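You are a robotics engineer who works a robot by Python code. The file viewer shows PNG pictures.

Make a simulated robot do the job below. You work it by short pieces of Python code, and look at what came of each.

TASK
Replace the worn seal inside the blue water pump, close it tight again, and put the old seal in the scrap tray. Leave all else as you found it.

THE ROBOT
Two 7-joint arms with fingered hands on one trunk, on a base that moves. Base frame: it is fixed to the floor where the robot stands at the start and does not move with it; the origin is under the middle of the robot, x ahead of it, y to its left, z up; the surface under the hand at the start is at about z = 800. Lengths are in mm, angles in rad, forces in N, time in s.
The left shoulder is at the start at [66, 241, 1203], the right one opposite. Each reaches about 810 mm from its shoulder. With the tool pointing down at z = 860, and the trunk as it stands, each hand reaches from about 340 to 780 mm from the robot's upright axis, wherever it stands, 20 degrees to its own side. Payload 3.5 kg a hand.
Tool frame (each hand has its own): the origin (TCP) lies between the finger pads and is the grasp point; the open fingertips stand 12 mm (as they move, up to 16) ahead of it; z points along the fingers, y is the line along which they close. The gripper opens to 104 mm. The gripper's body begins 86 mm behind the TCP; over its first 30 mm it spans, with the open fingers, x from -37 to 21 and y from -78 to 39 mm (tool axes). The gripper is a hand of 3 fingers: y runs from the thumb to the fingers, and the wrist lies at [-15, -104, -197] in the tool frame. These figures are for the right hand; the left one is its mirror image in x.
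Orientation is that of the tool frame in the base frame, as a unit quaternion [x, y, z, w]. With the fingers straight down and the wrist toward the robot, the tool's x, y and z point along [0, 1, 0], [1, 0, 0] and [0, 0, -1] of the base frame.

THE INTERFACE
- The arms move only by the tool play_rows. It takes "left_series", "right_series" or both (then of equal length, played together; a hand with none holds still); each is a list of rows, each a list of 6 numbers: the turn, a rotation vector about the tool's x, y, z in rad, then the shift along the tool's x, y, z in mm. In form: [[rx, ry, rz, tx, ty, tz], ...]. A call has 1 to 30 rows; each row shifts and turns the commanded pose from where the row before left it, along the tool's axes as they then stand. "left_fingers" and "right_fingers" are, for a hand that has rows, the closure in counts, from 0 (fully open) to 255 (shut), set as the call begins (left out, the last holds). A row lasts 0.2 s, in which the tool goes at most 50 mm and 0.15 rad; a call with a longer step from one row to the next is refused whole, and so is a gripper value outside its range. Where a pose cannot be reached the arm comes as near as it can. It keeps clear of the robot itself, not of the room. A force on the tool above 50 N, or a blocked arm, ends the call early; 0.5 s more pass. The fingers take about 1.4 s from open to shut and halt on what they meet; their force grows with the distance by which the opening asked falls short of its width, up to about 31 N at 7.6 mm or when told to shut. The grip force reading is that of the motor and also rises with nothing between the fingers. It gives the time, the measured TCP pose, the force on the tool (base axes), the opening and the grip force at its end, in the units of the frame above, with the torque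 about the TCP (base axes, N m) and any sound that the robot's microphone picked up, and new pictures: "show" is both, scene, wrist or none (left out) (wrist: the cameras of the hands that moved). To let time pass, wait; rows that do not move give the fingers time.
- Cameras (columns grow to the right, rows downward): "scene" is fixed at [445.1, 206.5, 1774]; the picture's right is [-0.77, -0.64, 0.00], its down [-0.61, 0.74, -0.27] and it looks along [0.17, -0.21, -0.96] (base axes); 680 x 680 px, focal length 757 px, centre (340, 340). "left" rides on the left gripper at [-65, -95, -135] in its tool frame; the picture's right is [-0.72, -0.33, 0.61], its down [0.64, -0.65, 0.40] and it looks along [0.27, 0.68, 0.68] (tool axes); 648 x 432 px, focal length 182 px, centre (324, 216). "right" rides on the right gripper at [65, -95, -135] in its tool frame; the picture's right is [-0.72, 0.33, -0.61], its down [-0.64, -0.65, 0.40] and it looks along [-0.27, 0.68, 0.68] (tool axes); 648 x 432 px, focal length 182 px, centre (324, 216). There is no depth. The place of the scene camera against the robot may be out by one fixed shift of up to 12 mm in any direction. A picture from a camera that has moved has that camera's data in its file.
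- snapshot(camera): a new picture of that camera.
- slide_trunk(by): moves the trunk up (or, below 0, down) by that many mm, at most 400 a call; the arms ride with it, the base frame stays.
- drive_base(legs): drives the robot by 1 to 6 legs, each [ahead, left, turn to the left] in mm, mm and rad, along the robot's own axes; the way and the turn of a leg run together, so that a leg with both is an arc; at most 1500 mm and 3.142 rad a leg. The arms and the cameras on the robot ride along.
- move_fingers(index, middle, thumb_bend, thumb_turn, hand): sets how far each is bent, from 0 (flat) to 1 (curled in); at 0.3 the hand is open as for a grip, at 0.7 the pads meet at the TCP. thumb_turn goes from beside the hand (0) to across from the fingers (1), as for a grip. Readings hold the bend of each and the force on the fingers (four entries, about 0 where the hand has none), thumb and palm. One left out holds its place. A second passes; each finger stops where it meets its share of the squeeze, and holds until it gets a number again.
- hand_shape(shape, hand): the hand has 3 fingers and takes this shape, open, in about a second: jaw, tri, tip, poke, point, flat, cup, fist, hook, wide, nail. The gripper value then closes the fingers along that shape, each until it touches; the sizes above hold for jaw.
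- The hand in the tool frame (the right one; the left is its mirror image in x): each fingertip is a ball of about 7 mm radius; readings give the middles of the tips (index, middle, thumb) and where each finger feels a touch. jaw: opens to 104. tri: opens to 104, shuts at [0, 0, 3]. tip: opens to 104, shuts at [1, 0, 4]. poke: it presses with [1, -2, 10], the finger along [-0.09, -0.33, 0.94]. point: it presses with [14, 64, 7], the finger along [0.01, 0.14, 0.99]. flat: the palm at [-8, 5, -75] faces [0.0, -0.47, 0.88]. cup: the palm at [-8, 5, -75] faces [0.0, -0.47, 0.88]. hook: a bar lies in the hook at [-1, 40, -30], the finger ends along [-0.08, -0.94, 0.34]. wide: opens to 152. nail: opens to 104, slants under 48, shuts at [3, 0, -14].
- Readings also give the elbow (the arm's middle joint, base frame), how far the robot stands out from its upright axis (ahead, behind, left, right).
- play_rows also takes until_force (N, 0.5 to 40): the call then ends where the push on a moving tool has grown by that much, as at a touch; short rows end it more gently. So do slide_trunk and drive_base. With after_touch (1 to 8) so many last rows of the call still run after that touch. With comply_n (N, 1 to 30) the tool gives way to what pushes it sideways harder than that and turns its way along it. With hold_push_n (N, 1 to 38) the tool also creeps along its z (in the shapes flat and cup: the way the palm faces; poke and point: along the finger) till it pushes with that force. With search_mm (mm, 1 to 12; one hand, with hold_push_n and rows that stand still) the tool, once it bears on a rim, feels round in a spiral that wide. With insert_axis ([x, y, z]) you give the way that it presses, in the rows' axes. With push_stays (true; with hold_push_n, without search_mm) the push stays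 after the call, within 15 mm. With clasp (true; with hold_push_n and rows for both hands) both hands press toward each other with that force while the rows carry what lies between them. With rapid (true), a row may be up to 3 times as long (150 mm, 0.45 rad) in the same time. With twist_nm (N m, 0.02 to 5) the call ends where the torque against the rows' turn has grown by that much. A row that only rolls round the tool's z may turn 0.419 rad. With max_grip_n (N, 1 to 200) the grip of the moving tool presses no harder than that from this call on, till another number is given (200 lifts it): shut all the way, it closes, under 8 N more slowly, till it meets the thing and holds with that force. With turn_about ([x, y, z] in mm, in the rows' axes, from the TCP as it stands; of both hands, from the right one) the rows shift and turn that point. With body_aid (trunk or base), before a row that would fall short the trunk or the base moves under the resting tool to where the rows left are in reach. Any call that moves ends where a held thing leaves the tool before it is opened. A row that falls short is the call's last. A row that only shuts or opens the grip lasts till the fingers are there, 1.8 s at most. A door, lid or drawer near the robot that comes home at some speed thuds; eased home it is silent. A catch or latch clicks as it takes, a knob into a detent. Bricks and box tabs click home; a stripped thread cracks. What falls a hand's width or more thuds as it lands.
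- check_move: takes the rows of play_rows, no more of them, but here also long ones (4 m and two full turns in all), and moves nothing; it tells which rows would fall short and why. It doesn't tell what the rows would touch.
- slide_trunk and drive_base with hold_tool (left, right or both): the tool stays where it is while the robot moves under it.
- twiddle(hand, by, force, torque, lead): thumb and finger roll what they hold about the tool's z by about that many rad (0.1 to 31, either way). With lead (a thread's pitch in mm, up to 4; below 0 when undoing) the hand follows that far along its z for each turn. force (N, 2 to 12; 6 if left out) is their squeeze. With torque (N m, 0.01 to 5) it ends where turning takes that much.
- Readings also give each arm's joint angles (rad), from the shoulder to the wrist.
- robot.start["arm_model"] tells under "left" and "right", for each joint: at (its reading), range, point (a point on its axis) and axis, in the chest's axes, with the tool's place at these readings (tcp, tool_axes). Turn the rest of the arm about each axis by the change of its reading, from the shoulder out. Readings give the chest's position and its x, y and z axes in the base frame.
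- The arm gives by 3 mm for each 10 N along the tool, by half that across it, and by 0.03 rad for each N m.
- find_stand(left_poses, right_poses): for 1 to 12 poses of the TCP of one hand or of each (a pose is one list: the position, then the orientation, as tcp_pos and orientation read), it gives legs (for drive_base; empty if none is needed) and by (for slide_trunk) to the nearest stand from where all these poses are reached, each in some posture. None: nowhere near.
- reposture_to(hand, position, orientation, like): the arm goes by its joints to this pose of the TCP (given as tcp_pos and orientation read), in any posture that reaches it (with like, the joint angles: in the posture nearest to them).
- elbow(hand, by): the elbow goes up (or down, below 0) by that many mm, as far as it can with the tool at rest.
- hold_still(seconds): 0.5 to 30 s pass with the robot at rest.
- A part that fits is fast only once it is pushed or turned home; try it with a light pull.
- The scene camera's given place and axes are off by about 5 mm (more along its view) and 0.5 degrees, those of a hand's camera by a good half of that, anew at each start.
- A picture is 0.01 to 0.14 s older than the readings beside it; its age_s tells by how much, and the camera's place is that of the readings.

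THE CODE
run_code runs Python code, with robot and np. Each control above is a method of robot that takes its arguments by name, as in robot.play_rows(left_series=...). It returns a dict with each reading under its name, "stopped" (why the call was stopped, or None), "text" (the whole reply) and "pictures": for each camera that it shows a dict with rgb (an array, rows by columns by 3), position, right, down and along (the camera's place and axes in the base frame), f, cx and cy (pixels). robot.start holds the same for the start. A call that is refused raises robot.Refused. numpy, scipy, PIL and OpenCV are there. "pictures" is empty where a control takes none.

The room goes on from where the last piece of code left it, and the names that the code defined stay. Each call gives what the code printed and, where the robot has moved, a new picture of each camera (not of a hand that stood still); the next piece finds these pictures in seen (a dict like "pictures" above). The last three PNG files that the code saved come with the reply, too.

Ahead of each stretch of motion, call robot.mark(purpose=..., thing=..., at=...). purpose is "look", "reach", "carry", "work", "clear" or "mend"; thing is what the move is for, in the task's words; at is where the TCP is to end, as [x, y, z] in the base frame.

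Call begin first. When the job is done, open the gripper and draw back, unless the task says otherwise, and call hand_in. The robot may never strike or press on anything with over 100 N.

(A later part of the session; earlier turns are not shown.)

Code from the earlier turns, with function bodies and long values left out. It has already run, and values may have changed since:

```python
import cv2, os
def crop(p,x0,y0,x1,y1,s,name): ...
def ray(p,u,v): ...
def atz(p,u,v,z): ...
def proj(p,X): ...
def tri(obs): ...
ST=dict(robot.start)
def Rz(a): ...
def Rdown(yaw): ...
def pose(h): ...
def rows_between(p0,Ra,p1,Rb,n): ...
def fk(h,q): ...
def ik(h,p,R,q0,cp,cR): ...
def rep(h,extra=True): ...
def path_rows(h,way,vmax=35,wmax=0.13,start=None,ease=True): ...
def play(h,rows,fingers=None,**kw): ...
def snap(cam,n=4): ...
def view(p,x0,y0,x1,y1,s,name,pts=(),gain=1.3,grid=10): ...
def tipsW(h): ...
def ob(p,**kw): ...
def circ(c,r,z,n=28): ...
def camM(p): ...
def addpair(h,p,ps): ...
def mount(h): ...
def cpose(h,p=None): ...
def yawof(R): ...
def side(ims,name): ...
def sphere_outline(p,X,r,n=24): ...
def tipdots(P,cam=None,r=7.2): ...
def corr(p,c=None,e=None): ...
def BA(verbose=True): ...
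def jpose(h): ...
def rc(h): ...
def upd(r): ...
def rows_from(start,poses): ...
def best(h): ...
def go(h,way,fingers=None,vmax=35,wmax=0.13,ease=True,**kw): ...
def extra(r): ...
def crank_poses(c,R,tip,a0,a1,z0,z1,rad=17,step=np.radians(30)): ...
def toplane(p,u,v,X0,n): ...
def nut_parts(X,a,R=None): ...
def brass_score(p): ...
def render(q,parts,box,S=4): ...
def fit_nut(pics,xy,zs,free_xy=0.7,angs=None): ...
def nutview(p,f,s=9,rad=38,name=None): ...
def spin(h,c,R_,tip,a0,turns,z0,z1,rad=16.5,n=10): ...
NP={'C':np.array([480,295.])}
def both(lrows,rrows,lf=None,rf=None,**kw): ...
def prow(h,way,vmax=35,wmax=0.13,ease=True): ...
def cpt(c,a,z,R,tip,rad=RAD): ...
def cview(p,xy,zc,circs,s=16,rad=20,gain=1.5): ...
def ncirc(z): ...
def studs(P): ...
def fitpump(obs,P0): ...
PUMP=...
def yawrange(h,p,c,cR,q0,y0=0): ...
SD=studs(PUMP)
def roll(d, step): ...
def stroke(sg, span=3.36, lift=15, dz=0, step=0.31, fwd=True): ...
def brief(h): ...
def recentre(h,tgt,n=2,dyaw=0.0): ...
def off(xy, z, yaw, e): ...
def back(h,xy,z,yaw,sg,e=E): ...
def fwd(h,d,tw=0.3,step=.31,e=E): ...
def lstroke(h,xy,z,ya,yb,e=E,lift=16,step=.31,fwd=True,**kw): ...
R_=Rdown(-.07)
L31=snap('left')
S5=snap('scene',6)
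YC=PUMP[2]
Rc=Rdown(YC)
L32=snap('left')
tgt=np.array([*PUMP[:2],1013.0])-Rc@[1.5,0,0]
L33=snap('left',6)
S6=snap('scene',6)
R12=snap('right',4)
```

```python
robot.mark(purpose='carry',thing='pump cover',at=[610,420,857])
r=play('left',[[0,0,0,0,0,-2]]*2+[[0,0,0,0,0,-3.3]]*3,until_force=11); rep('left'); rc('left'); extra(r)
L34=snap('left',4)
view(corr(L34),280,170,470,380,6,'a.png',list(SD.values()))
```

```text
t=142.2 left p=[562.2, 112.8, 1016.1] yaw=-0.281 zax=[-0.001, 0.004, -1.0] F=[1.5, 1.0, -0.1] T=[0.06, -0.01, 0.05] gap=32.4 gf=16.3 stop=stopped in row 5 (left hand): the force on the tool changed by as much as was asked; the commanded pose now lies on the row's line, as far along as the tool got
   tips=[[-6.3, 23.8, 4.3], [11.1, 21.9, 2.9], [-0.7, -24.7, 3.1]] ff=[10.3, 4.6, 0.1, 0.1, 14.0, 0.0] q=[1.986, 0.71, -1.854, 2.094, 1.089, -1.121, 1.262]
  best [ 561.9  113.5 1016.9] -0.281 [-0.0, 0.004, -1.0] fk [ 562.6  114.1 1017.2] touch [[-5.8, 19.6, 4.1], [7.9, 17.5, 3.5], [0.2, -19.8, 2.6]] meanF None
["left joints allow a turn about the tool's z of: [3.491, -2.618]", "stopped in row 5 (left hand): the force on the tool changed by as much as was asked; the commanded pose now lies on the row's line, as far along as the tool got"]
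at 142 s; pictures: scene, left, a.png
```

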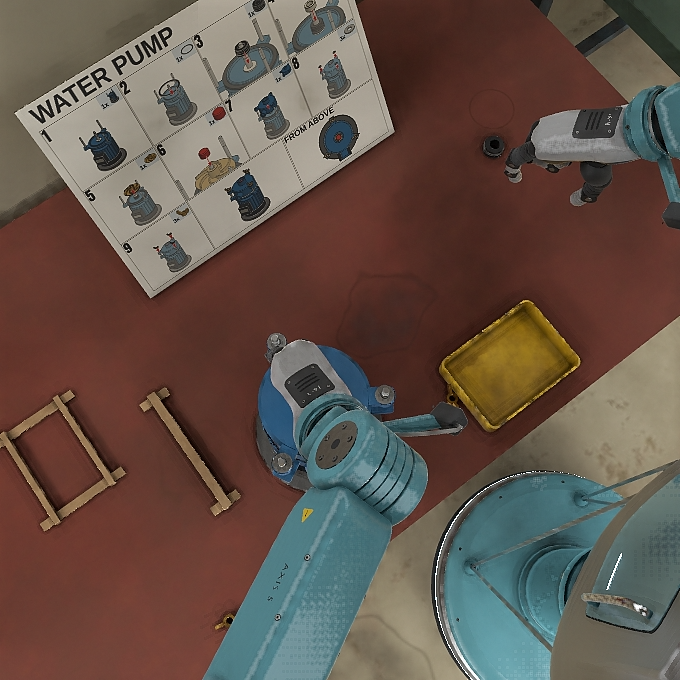

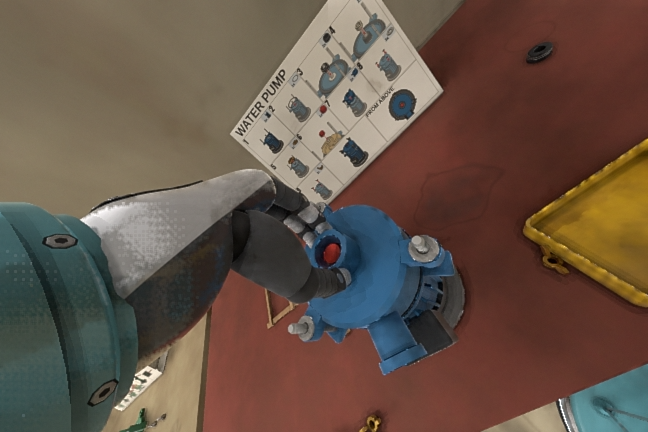

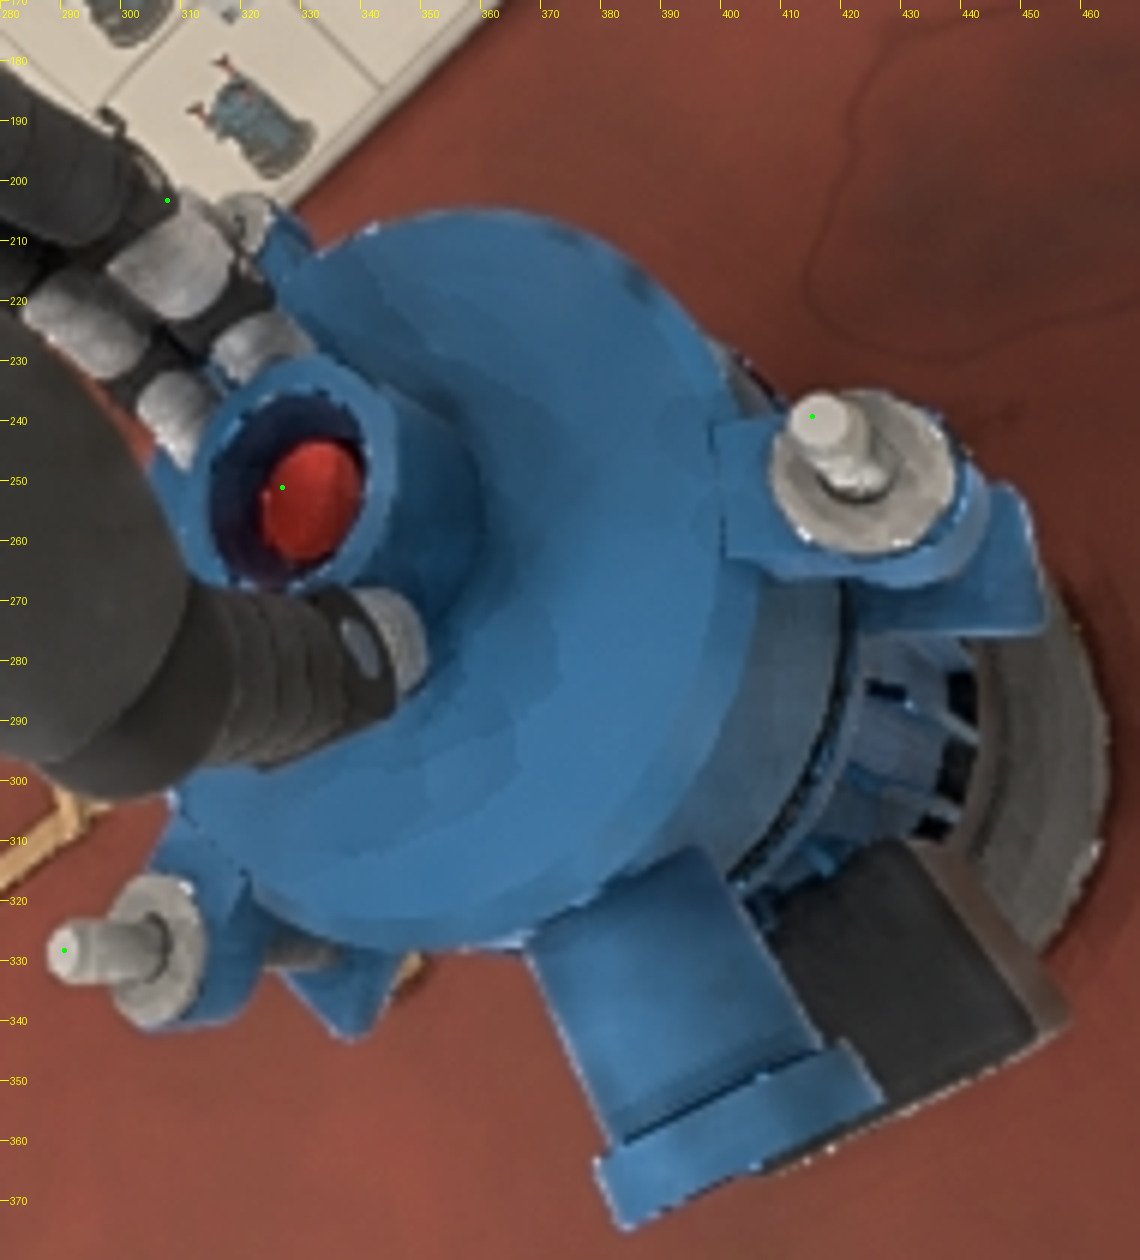

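```python
S7=snap('scene',6); R13=snap('right',6)
wc=[(3.2,1016.4,'lime'),(4,998.7,'red'),(10,998.7,'lime')]
side([cview(P,SD['B'][:2],1002,wc,s=13,rad=26,gain=1.2) for P in(L33,L34)],'a.png')
d=np.abs(S7['rgb'].astype(int)-S6['rgb']).sum(2); 
side([view(S6,245,320,410,500,4,None),view(S7,245,320,410,500,4,None)],'b.png')
side([view(P,40,0,230,170,4,None) for P in(R12,R13)],'c.png')
```

```text
at 142 s; pictures: a.png, b.png, c.png
```

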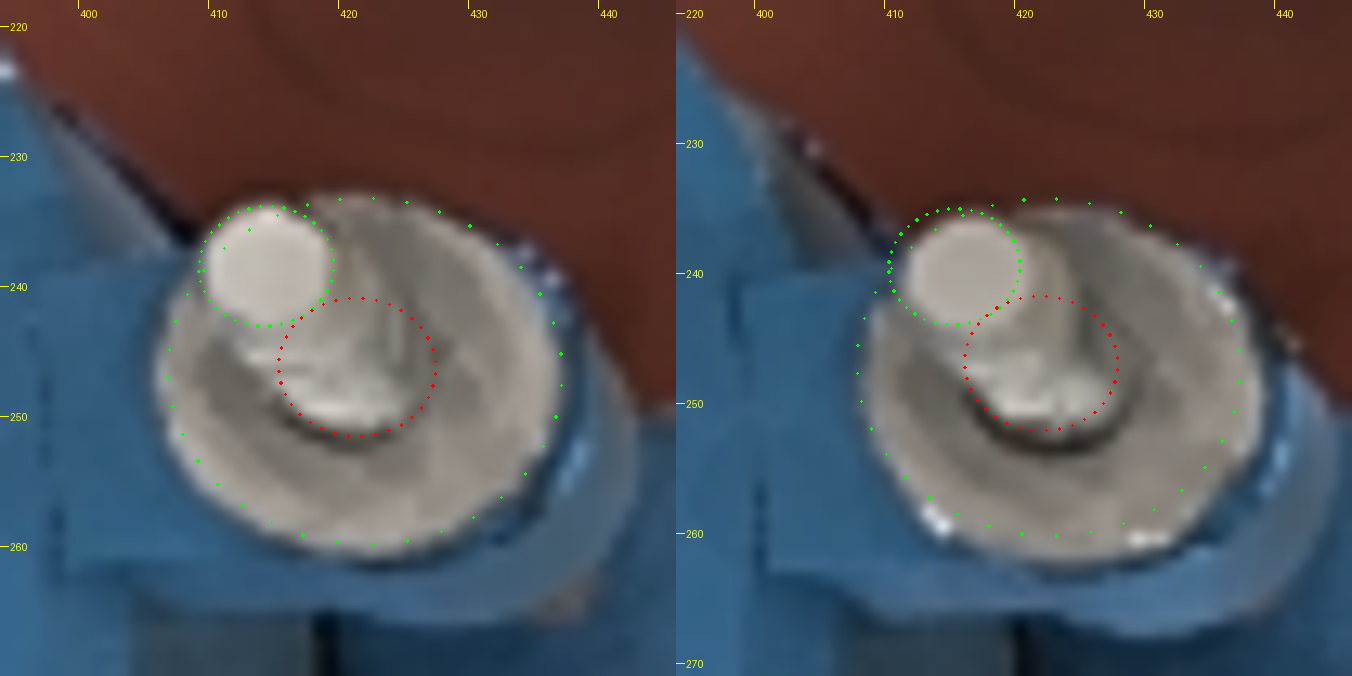

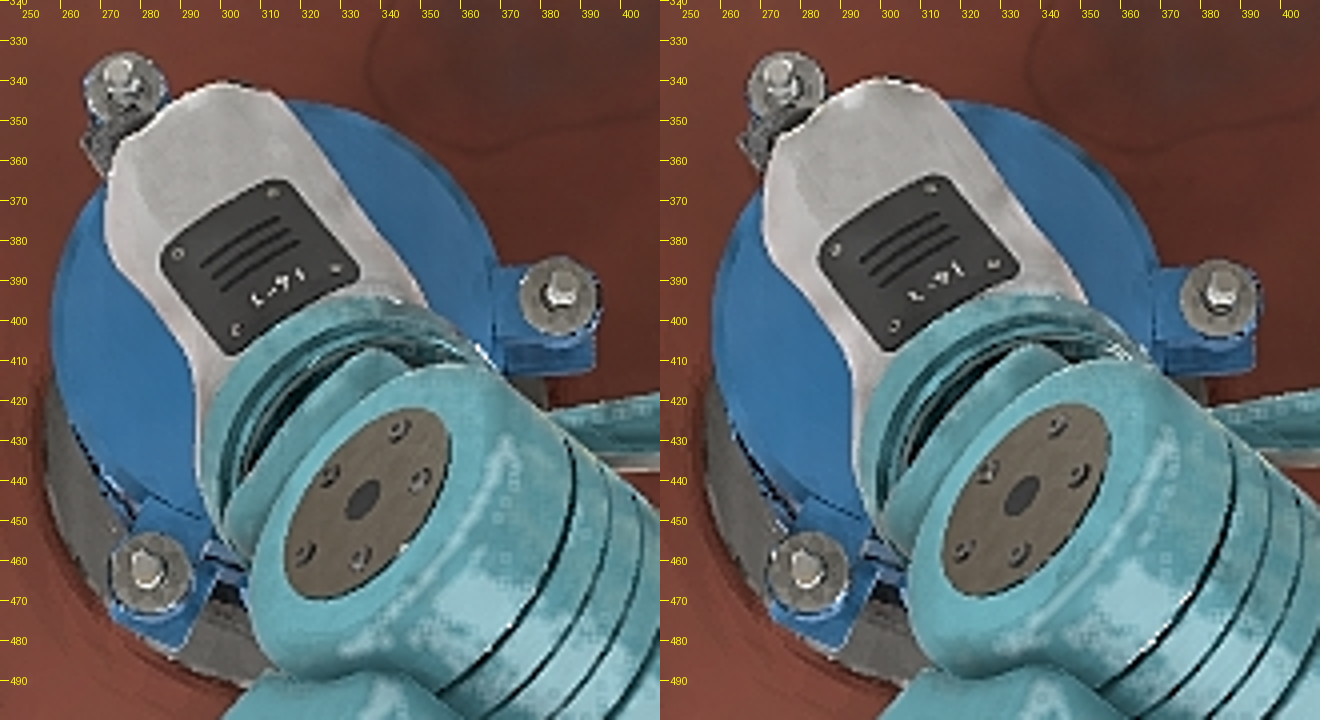

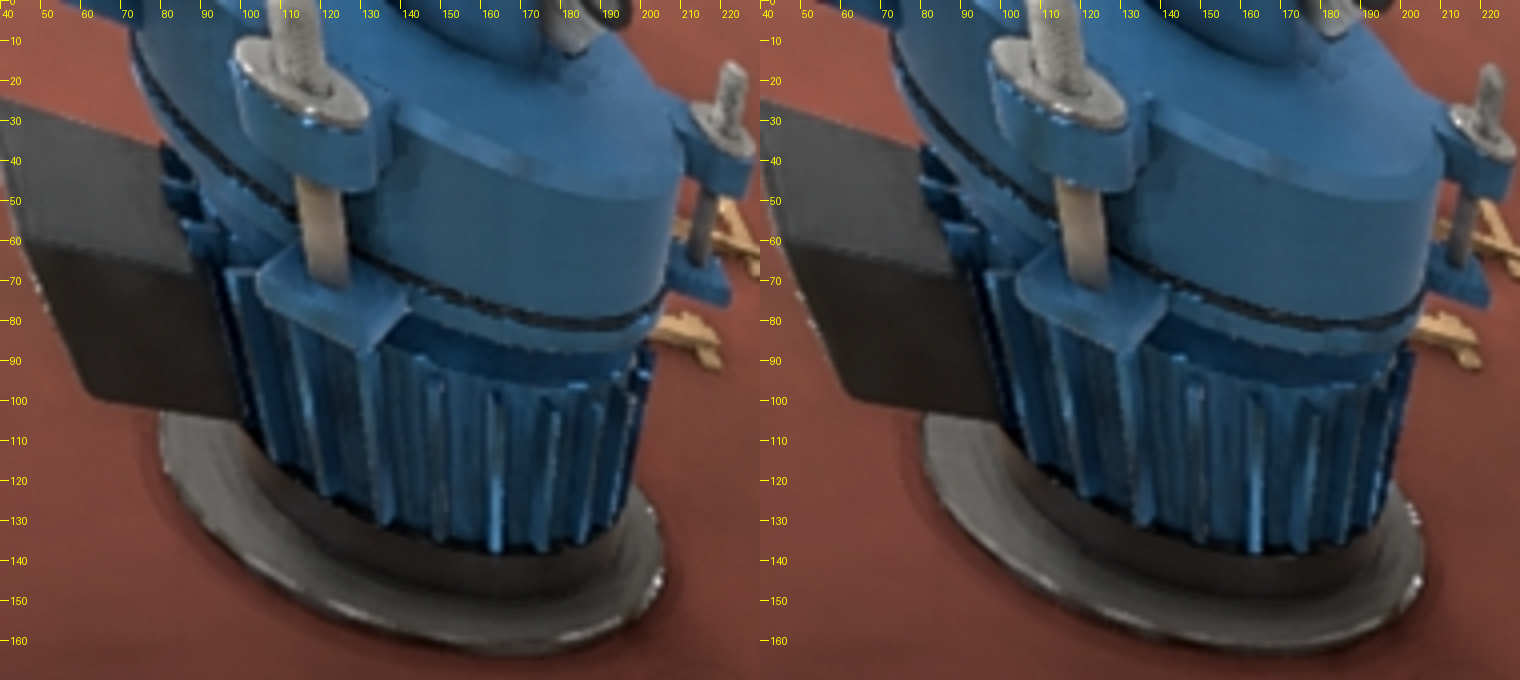

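```python
robot.mark(purpose='reach',thing='pump cover',at=[562,113,1012])
tgt=np.array([*PUMP[:2],1012.0])-Rc@[1.5,0,0]
r=play('left',[[0]*6]+prow('left',[(tgt,Rc)],vmax=6),fingers=135); brief('left')
r=play('left',[[0]*6]*5,fingers=255,max_grip_n=30); rep('left'); rc('left')
L35=snap('left',6); COVER_SEAT=best('left'); R14=snap('right',4)
assert abs(ST['left_ft_force'][2])<8
robot.mark(purpose='carry',thing='pump cover',at=[610,420,857])
r=play('left',[[0,0,0,0,0,-2]]*5+[[0]*6]*2,until_force=20); rep('left'); rc('left'); extra(r)
L36=snap('left',4);R15=snap('right',4)
side([view(corr(P),280,190,460,380,4,None) for P in(L35,L36)],'a.png')
side([view(P,40,0,230,170,4,None) for P in(R14,R15)],'c.png')
```

```text
t=143.8 p=[ 561.7  111.3 1011.5] yaw=-0.28 F=[0.4, 1.6, -0.2] Tz=0.0 ff=[0.1, 0.0, 0.0, 0.0, 0.1, 0.0] tips=[[-6.3, 32.2, 3.8], [-0.1, -32.8, 2.6]] touch=None q=[1.972, 0.703, -1.857, 2.093, 1.073, -1.119, 1.271] stop=None
t=145.9 left p=[561.7, 111.5, 1012.5] yaw=-0.284 zax=[-0.003, -0.002, -1.0] F=[-1.2, 0.3, 0.2] T=[-0.01, 0.01, 0.01] gap=30.4 gf=29.7 stop=None
   tips=[[-6.8, 24.1, 3.5], [10.7, 23.6, 3.0], [0.4, -23.3, 3.1]] ff=[17.7, 7.8, 0.0, 0.0, 26.1, 0.0] q=[1.97, 0.709, -1.855, 2.094, 1.072, -1.114, 1.272]
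  best [ 561.9  111.8 1011.7] -0.282 [-0.003, -0.003, -1.0] fk [ 562.3  112.5 1011.7] touch [[-6.0, 19.9, 3.8], [9.1, 19.6, 3.2], [-0.8, -19.8, 3.7]] meanF [0.45, 0.08, 0.11]
t=147.4 left p=[561.8, 111.8, 1017.0] yaw=-0.287 zax=[-0.005, -0.004, -1.0] F=[-0.8, -1.8, -16.0] T=[-0.03, -0.01, -0.09] gap=25.1 gf=30.6 stop=None
   tips=[[-6.0, 21.6, 3.8], [11.6, 22.1, 4.2], [-0.3, -21.9, 3.1]] ff=[19.5, 9.7, 0.1, 0.1, 26.4, 0.1] q=[1.979, 0.712, -1.847, 2.094, 1.093, -1.119, 1.257]
  best [ 562.   111.6 1016.4] -0.285 [-0.005, -0.002, -1.0] fk [ 561.9  111.6 1016.6] touch [[-3.6, 19.9, 4.2], [8.9, 20.1, 7.5], [0.3, -20.1, 3.2]] meanF [-0.21, -1.57, -15.32]
["left joints allow a turn about the tool's z of: [3.491, -2.618]"]
at 147 s; pictures: scene, left, a.png, c.png
```

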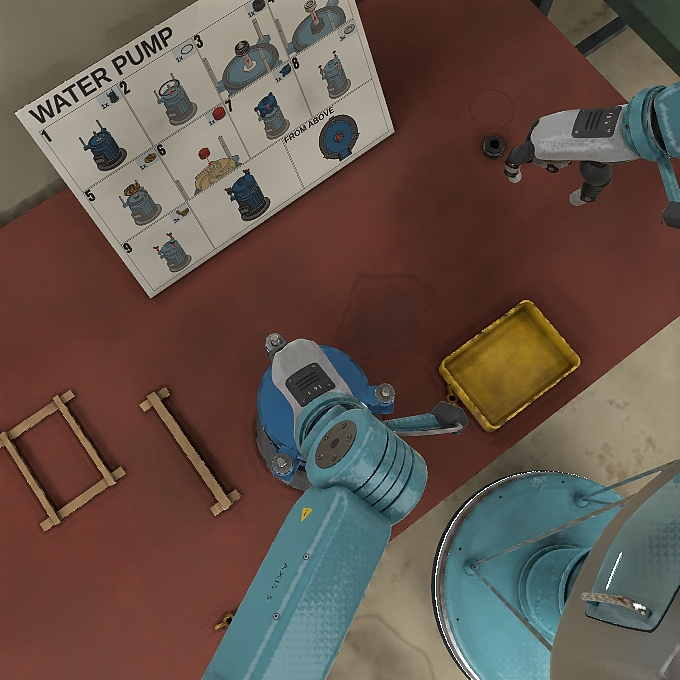

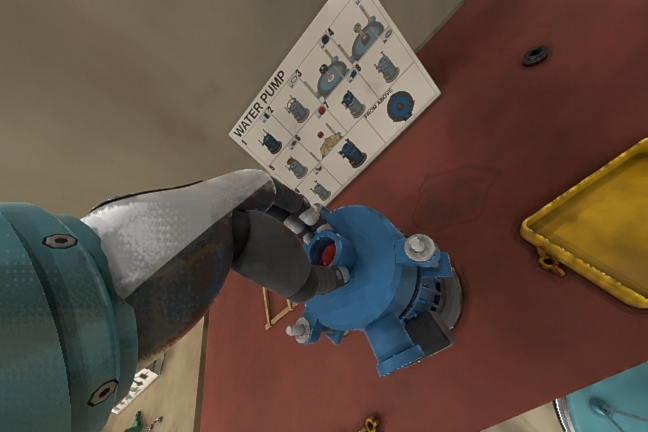

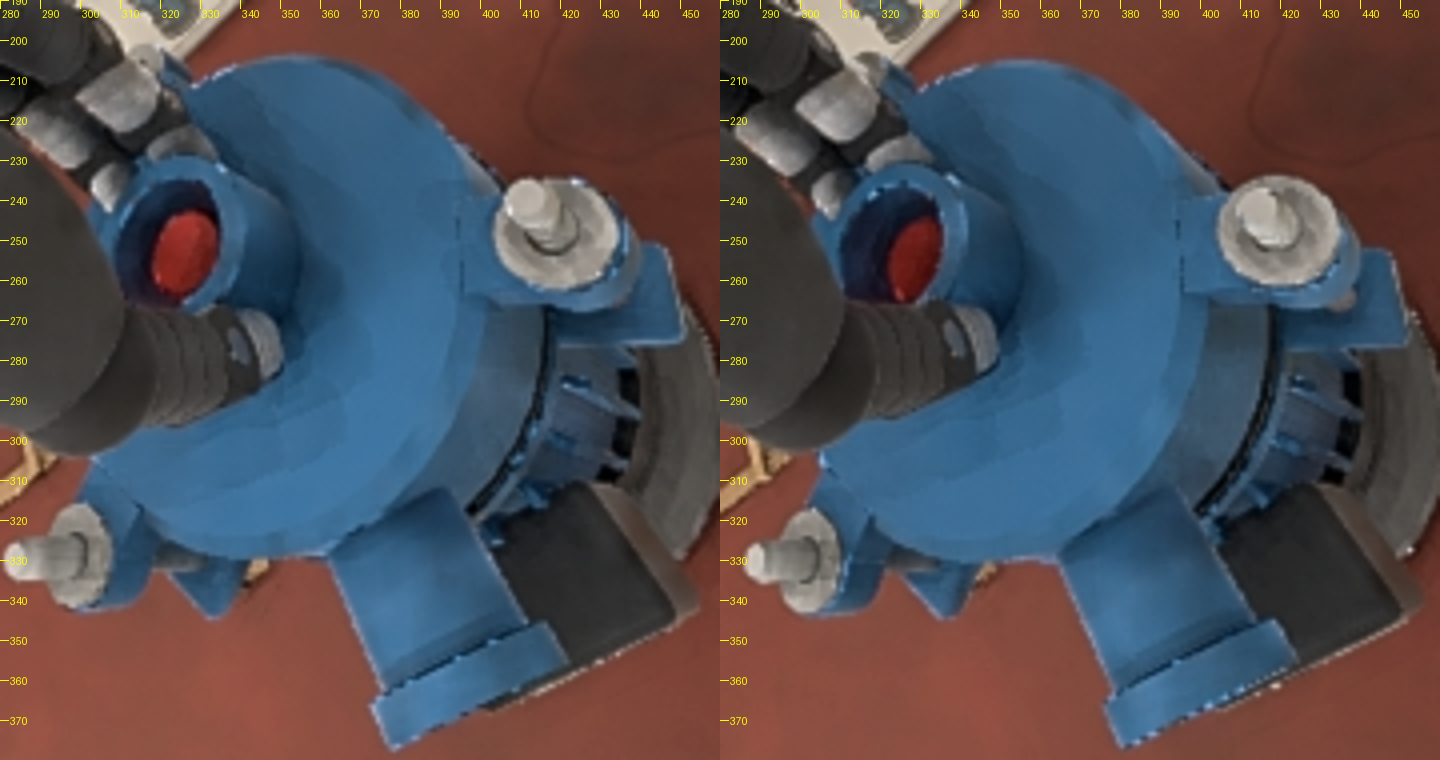

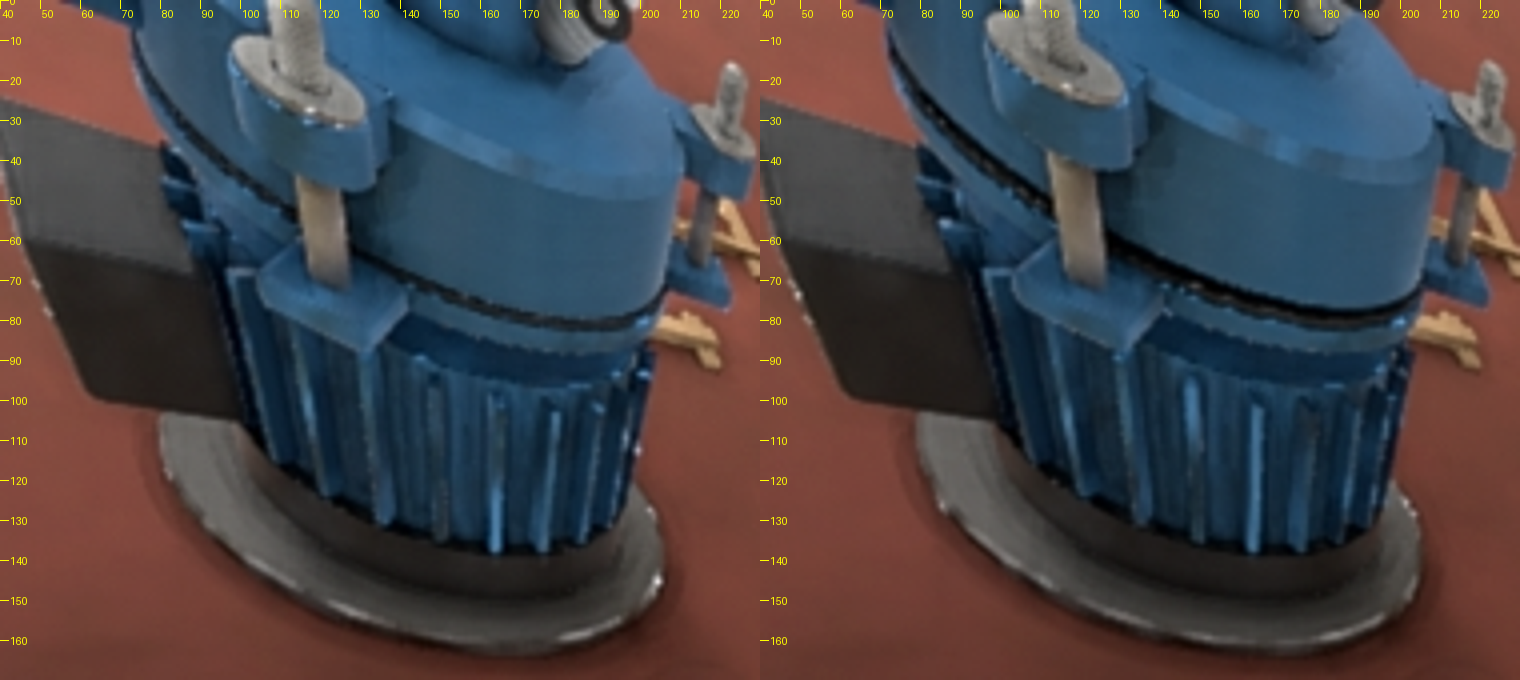

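```python
def flow(Pa,Pb,pts,w=7):
    a=cv2.cvtColor(Pa['rgb'],cv2.COLOR_RGB2GRAY).astype(np.float32);b=cv2.cvtColor(Pb['rgb'],cv2.COLOR_RGB2GRAY).astype(np.float32);o=[]
    ca=Pa['rgb'].astype(np.float32);cb=Pb['rgb'].astype(np.float32)
    for (u,v) in pts:
        T=cv2.resize(ca[v-w:v+w,u-w:u+w],None,fx=6,fy=6,interpolation=cv2.INTER_CUBIC);I=cv2.resize(cb[v-w-7:v+w+7,u-w-7:u+w+7],None,fx=6,fy=6,interpolation=cv2.INTER_CUBIC)
        m=cv2.matchTemplate(I,T,cv2.TM_CCOEFF_NORMED);_,s,_,l=cv2.minMaxLoc(m);o.append((round(l[0]/6-7,2),round(l[1]/6-7,2),round(s,2)))
    return o
CP=[(379,374),(362,330),(355,206),(432,236),(296,340),(326,234)]
r=play('left',[[0,0,0,0,0,-2.5]]*3+[[0]*6]*2); rep('left'); rc('left')
L37=snap('left',3)
print(flow(L35,L36,CP)); print(flow(L36,L37,CP))
view(corr(L37),280,190,460,380,6,'a.png')
```

```text
t=148.5 left p=[561.6, 111.3, 1028.5] yaw=-0.287 zax=[-0.005, -0.004, -1.0] F=[-3.1, -0.8, -15.9] T=[-0.05, -0.02, -0.11] gap=24.9 gf=29.6 stop=None
   tips=[[-4.9, 21.6, 4.5], [11.6, 22.1, 4.2], [-0.1, -23.2, 3.6]] ff=[19.3, 9.6, 0.0, 0.0, 27.1, 0.0] q=[2.0, 0.714, -1.827, 2.091, 1.129, -1.133, 1.237]
  best [ 561.8  111.1 1029.1] -0.285 [-0.004, -0.003, -1.0] fk [ 562.2  111.2 1029.5] touch [[-3.4, 19.6, 4.1], [8.6, 18.9, 7.2], [-0.9, -20.4, 2.4]] meanF [-1.38, -1.15, -15.49]
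[(2.83, -0.5, 0.9), (2.33, 1.17, 0.93), (2.0, 1.17, 0.98), (1.67, 0.5, 0.97), (2.5, 1.0, 0.92), (0.67, 2.5, 0.9)]
[(1.0, -0.5, 0.95), (0.83, -0.5, 0.97), (-0.5, -0.17, 1.0), (-0.5, -0.67, 0.97), (1.5, 0.33, 0.74), (0.33, 0.33, 0.89)]
at 149 s; pictures: scene, left, a.png
```

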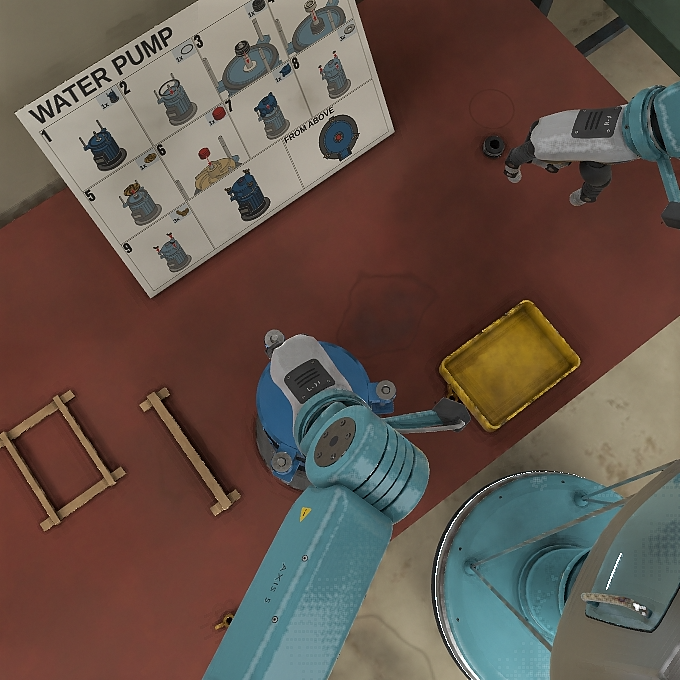

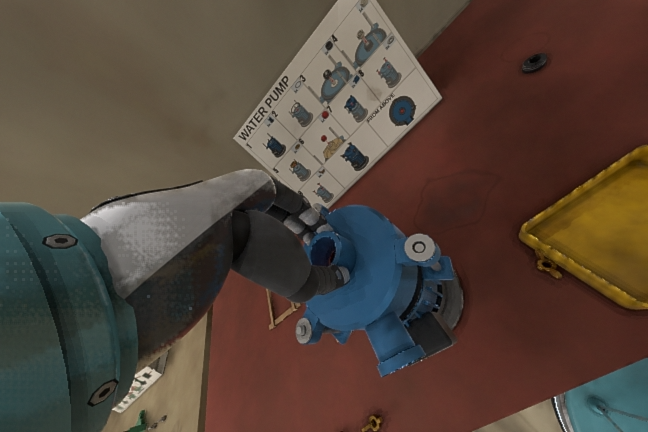

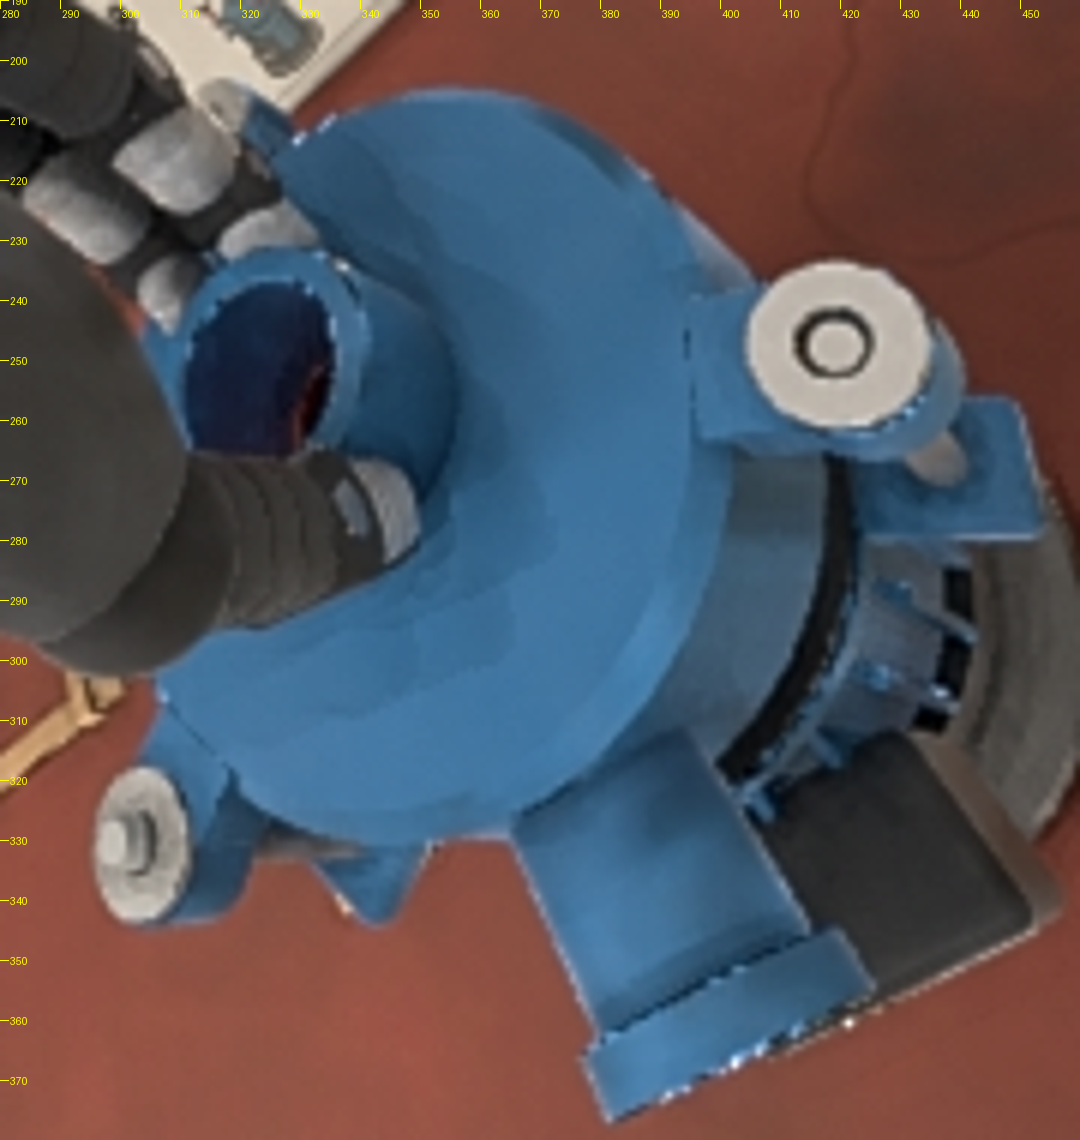

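```python
r=play('left',[[0,0,0,0,0,-4],[0,0,0,0,0,-6],[0,0,0,0,0,-8],[0,0,0,0,0,-10],[0,0,0,0,0,-11],[0,0,0,0,0,-9],[0,0,0,0,0,-5]]); rep('left'); rc('left')
L38=snap('left',3); print(flow(L37,L38,CP)); print(flow(L35,L38,CP)); COVER_UP=best('left')
view(corr(L38),280,190,460,380,6,'a.png')
```

```text
t=150.3 left p=[561.7, 111.9, 1082.8] yaw=-0.275 zax=[-0.005, -0.004, -1.0] F=[-0.2, -0.3, -15.7] T=[-0.06, -0.04, -0.01] gap=23.8 gf=30.3 stop=None
   tips=[[-8.3, 20.0, 4.1], [11.6, 22.1, 4.2], [-0.5, -21.8, 2.5]] ff=[15.8, 10.8, 0.0, 0.0, 26.6, 0.0] q=[2.087, 0.716, -1.745, 2.058, 1.283, -1.204, 1.162]
  best [ 561.4  111.6 1082.8] -0.276 [-0.004, -0.004, -1.0] fk [ 562.1  111.5 1083.2] touch [[-7.2, 18.1, 3.9], [9.1, 18.9, 6.4], [-0.3, -19.5, 3.2]] meanF None
[(-0.5, 2.17, 0.94), (2.17, 7.0, 0.76), (6.5, 1.33, 0.92), (0.17, 1.0, 0.99), (-1.83, 0.0, 0.88), (0.5, 0.33, 0.84)]
[(3.0, 0.83, 0.88), (5.0, 7.0, 0.73), (7.0, 2.5, 0.93), (1.17, 0.5, 0.95), (3.17, 2.0, 0.78), (2.17, 3.5, 0.81)]
at 150 s; pictures: scene, left, a.png
```

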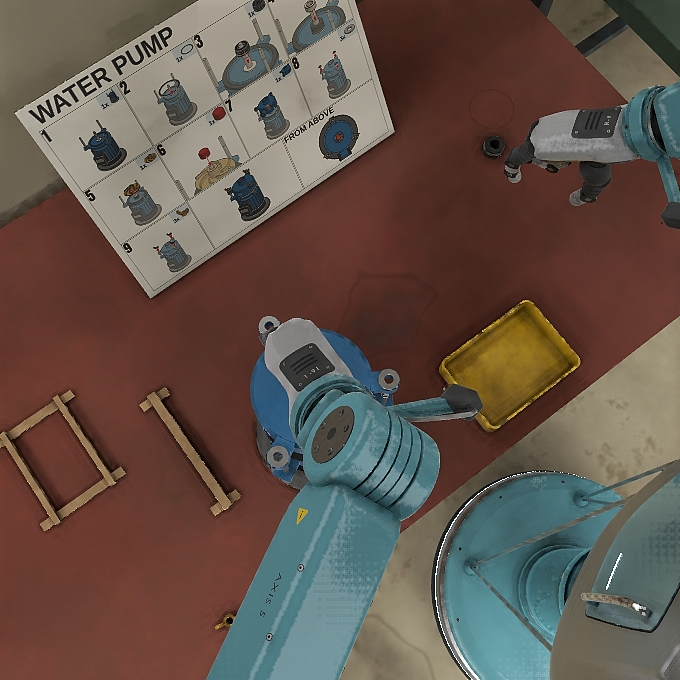

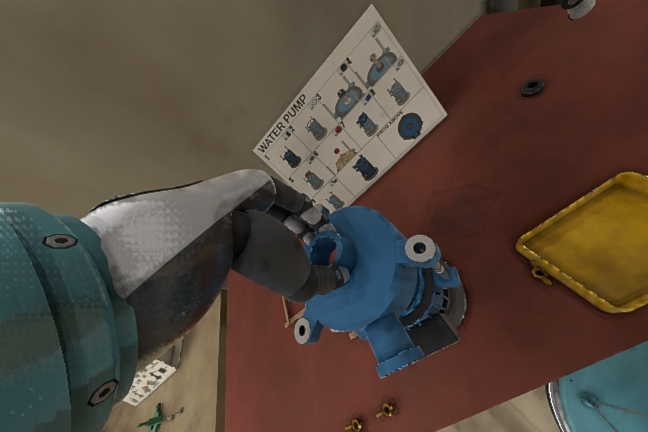

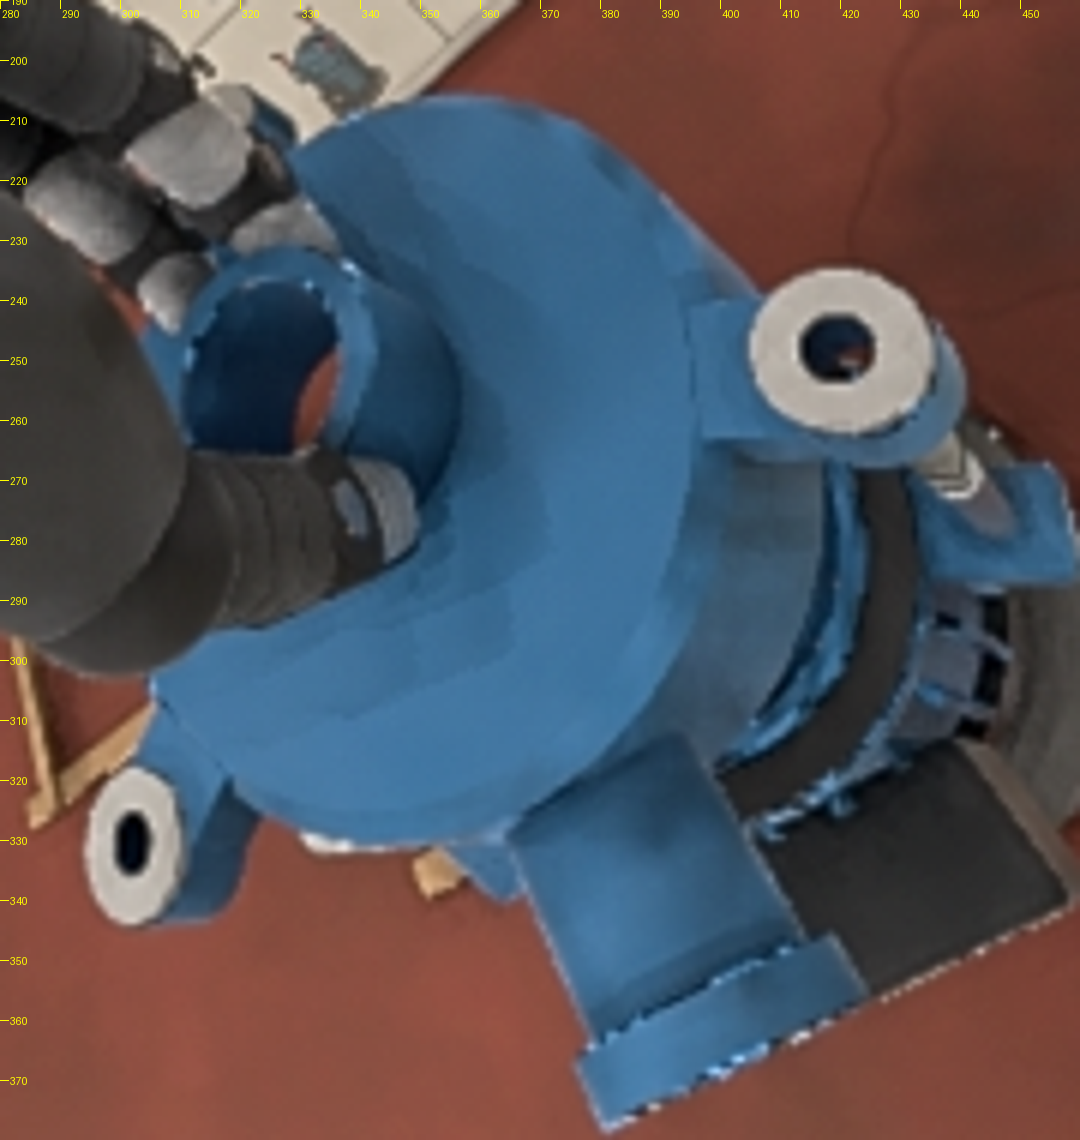

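```python
Rk=best('left')[1]
r=go('left',[([572,210,1084],Rk),([590,310,1070],Rk),([606,400,980],Rk),([610,420,900],Rk),([610,420,864],Rk)],vmax=30); rep('left'); rc('left')
assert ST['stopped'] is None
L39=snap('left',2)
r=play('left',[[0,0,0,0,0,3]]*8,until_force=11); rep('left'); rc('left'); extra(r)
L40=snap('left',3);S8=snap('scene',6)
side([view(corr(P),280,190,460,380,4,None) for P in(L39,L40)],'a.png')
view(corr(S8),245,320,410,500,7,'b.png',list(SD.values()))
```

```text
t=154.8 left p=[612.0, 420.7, 864.6] yaw=-0.275 zax=[-0.003, -0.002, -1.0] F=[-0.2, -0.6, -13.9] T=[0.02, -0.1, -0.03] gap=23.5 gf=30.2 stop=None
   tips=[[-9.9, 19.0, 3.7], [9.8, 20.7, 3.2], [-2.8, -23.2, 3.3]] ff=[17.2, 12.0, 0.0, 0.0, 27.7, 0.1] q=[1.606, 1.203, -1.936, 1.506, 1.522, -0.476, 0.068]
  best [611.8 420.4 864.8] -0.276 [-0.003, -0.002, -1.0] fk [612.4 420.8 865. ] touch [[-9.6, 17.5, 3.9], [7.5, 19.1, 7.8], [-1.0, -20.9, 2.8]] meanF None
t=156.1 left p=[611.7, 419.9, 862.3] yaw=-0.275 zax=[-0.003, -0.002, -1.0] F=[0.4, -1.0, -10.0] T=[0.04, -0.12, -0.01] gap=23.6 gf=30.0 stop=stopped in row 4 (left hand): the force on the tool changed by as much as was asked; the commanded pose now lies on the row's line, as far along as the tool got
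   tips=[[-9.9, 19.0, 3.7], [10.0, 20.6, 2.9], [-2.8, -23.2, 3.3]] ff=[18.4, 12.3, 0.0, 0.1, 28.5, 0.1] q=[1.593, 1.199, -1.927, 1.499, 1.524, -0.473, 0.065]
  best [611.8 419.8 862.5] -0.275 [-0.003, -0.003, -1.0] fk [612.7 420.2 862.7] touch [[-8.5, 17.2, 4.4], [7.2, 19.8, 8.4], [-2.7, -20.8, 3.0]] meanF None
["left joints allow a turn about the tool's z of: [0.0, 0.0]", "stopped in row 4 (left hand): the force on the tool changed by as much as was asked; the commanded pose now lies on the row's line, as far along as the tool got"]
at 156 s; pictures: scene, left, a.png, b.png
```

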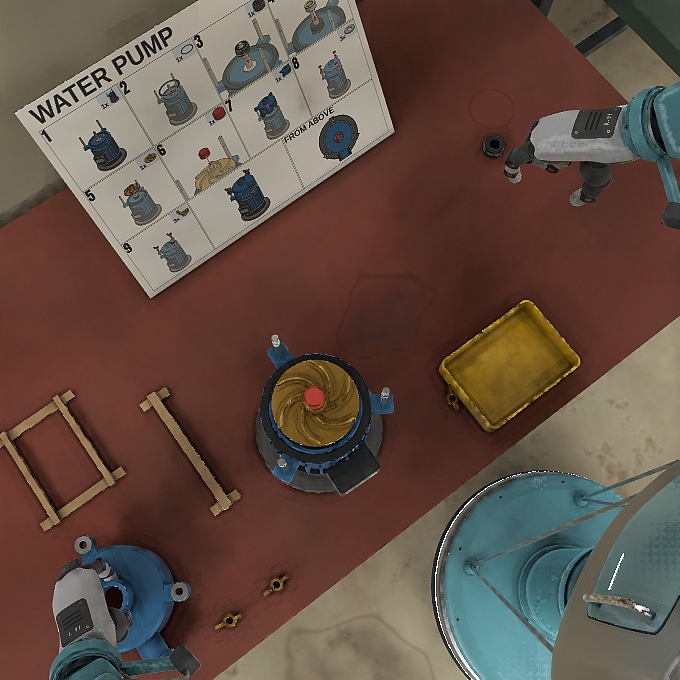

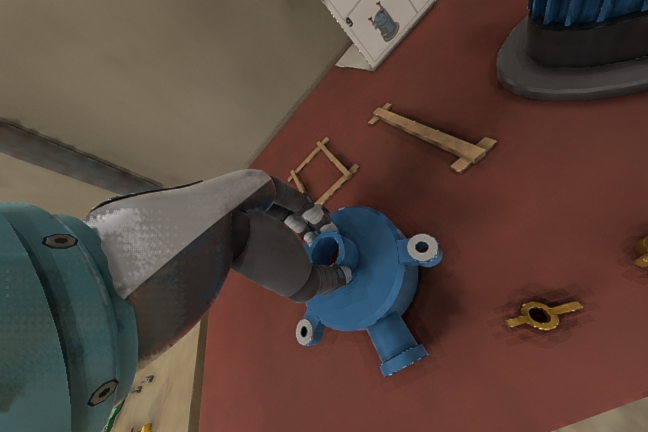

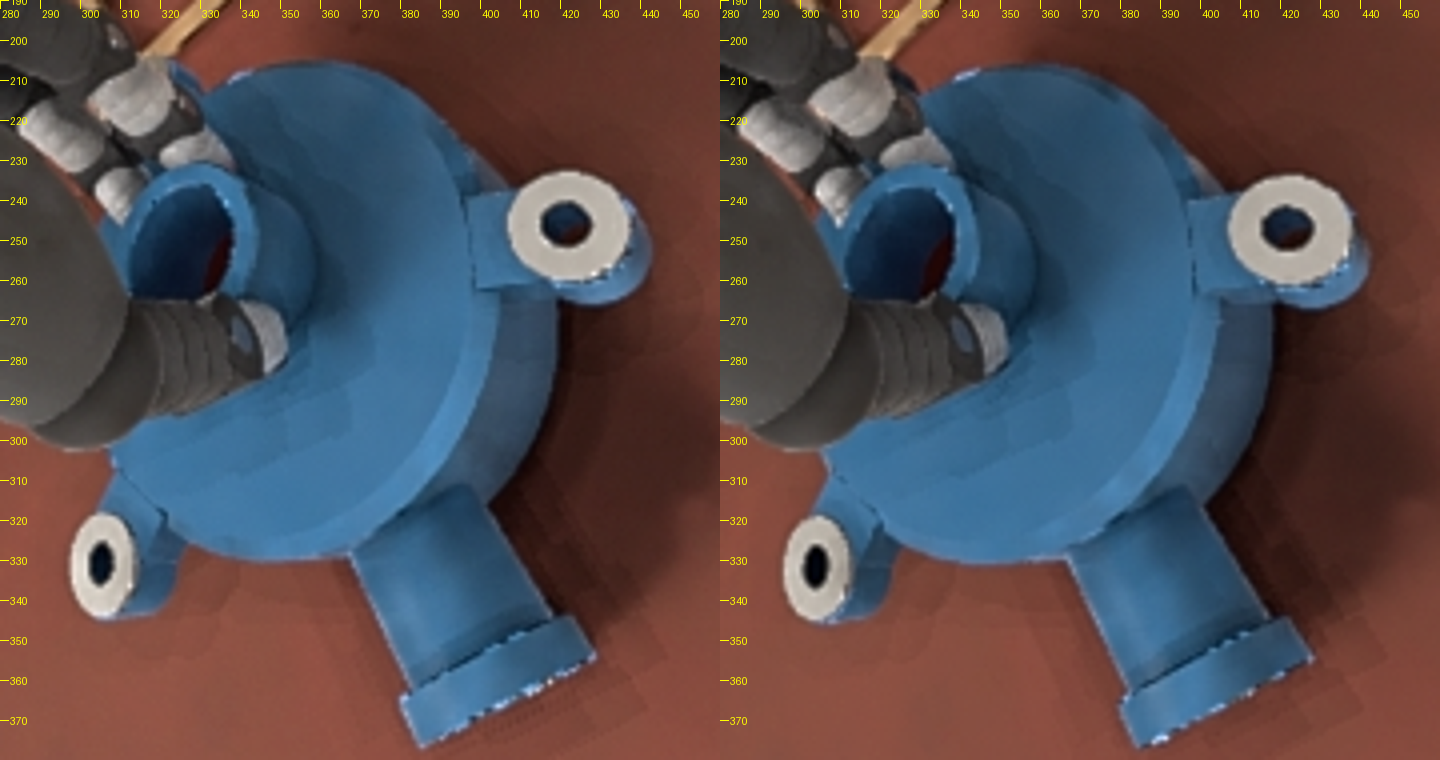

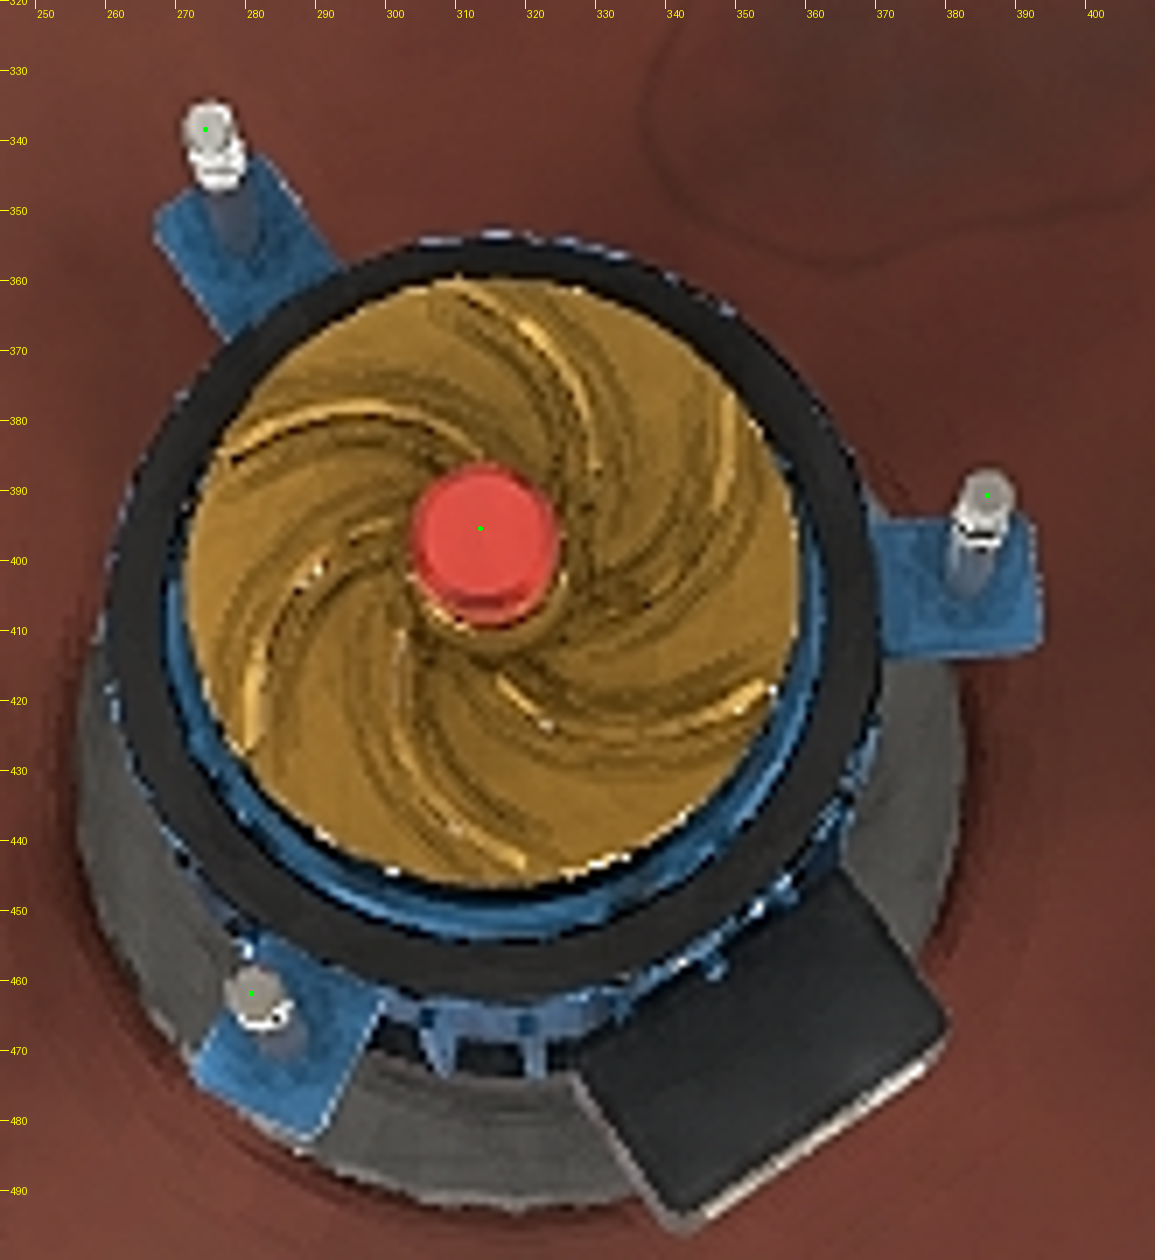

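```python
r=play('left',[[0,0,0,0,0,1.2],[0,0,0,0,0,1.2],[0]*6,[0]*6]); brief('left')
robot.mark(purpose='clear',thing='pump cover',at=[611,420,861])
r=play('left',[[0]*6]*2,fingers=110); brief('left')
L41=snap('left',6);R16=snap('right',6);S9=snap('scene',6)
view(corr(L41),280,190,460,380,6,'a.png')
view(corr(R16),70,0,240,110,8,'b.png',circ(PUMP,46,982,40)+circ(PUMP,57,950,40))
view(corr(S9),50,520,210,680,6,'c.png')
```

```text
t=157.0 p=[611.2 420.7 862.6] yaw=-0.28 F=[2.3, 0.7, -6.9] Tz=-0.08 ff=[17.6, 13.0, 0.1, 0.0, 28.4, 0.1] tips=[[-7.1, 19.0, 3.6], [-2.0, -23.9, 2.7]] touch=[[-4.4, 16.7, 4.2], [9.7, 17.6, 2.5], [-2.1, -20.8, 2.6]] q=[1.592, 1.199, -1.925, 1.497, 1.529, -0.473, 0.056] stop=None
t=160.0 p=[610.3 420.2 862.9] yaw=-0.28 F=[0.3, 1.0, 0.3] Tz=-0.04 ff=[0.1, 0.0, 0.0, 0.0, 0.0, 0.1] tips=[[-6.2, 35.6, 4.1], [0.2, -37.9, 2.9]] touch=None q=[1.59, 1.199, -1.922, 1.496, 1.534, -0.48, 0.051] stop=None
at 160 s; pictures: scene, left, a.png, b.png, c.png
```

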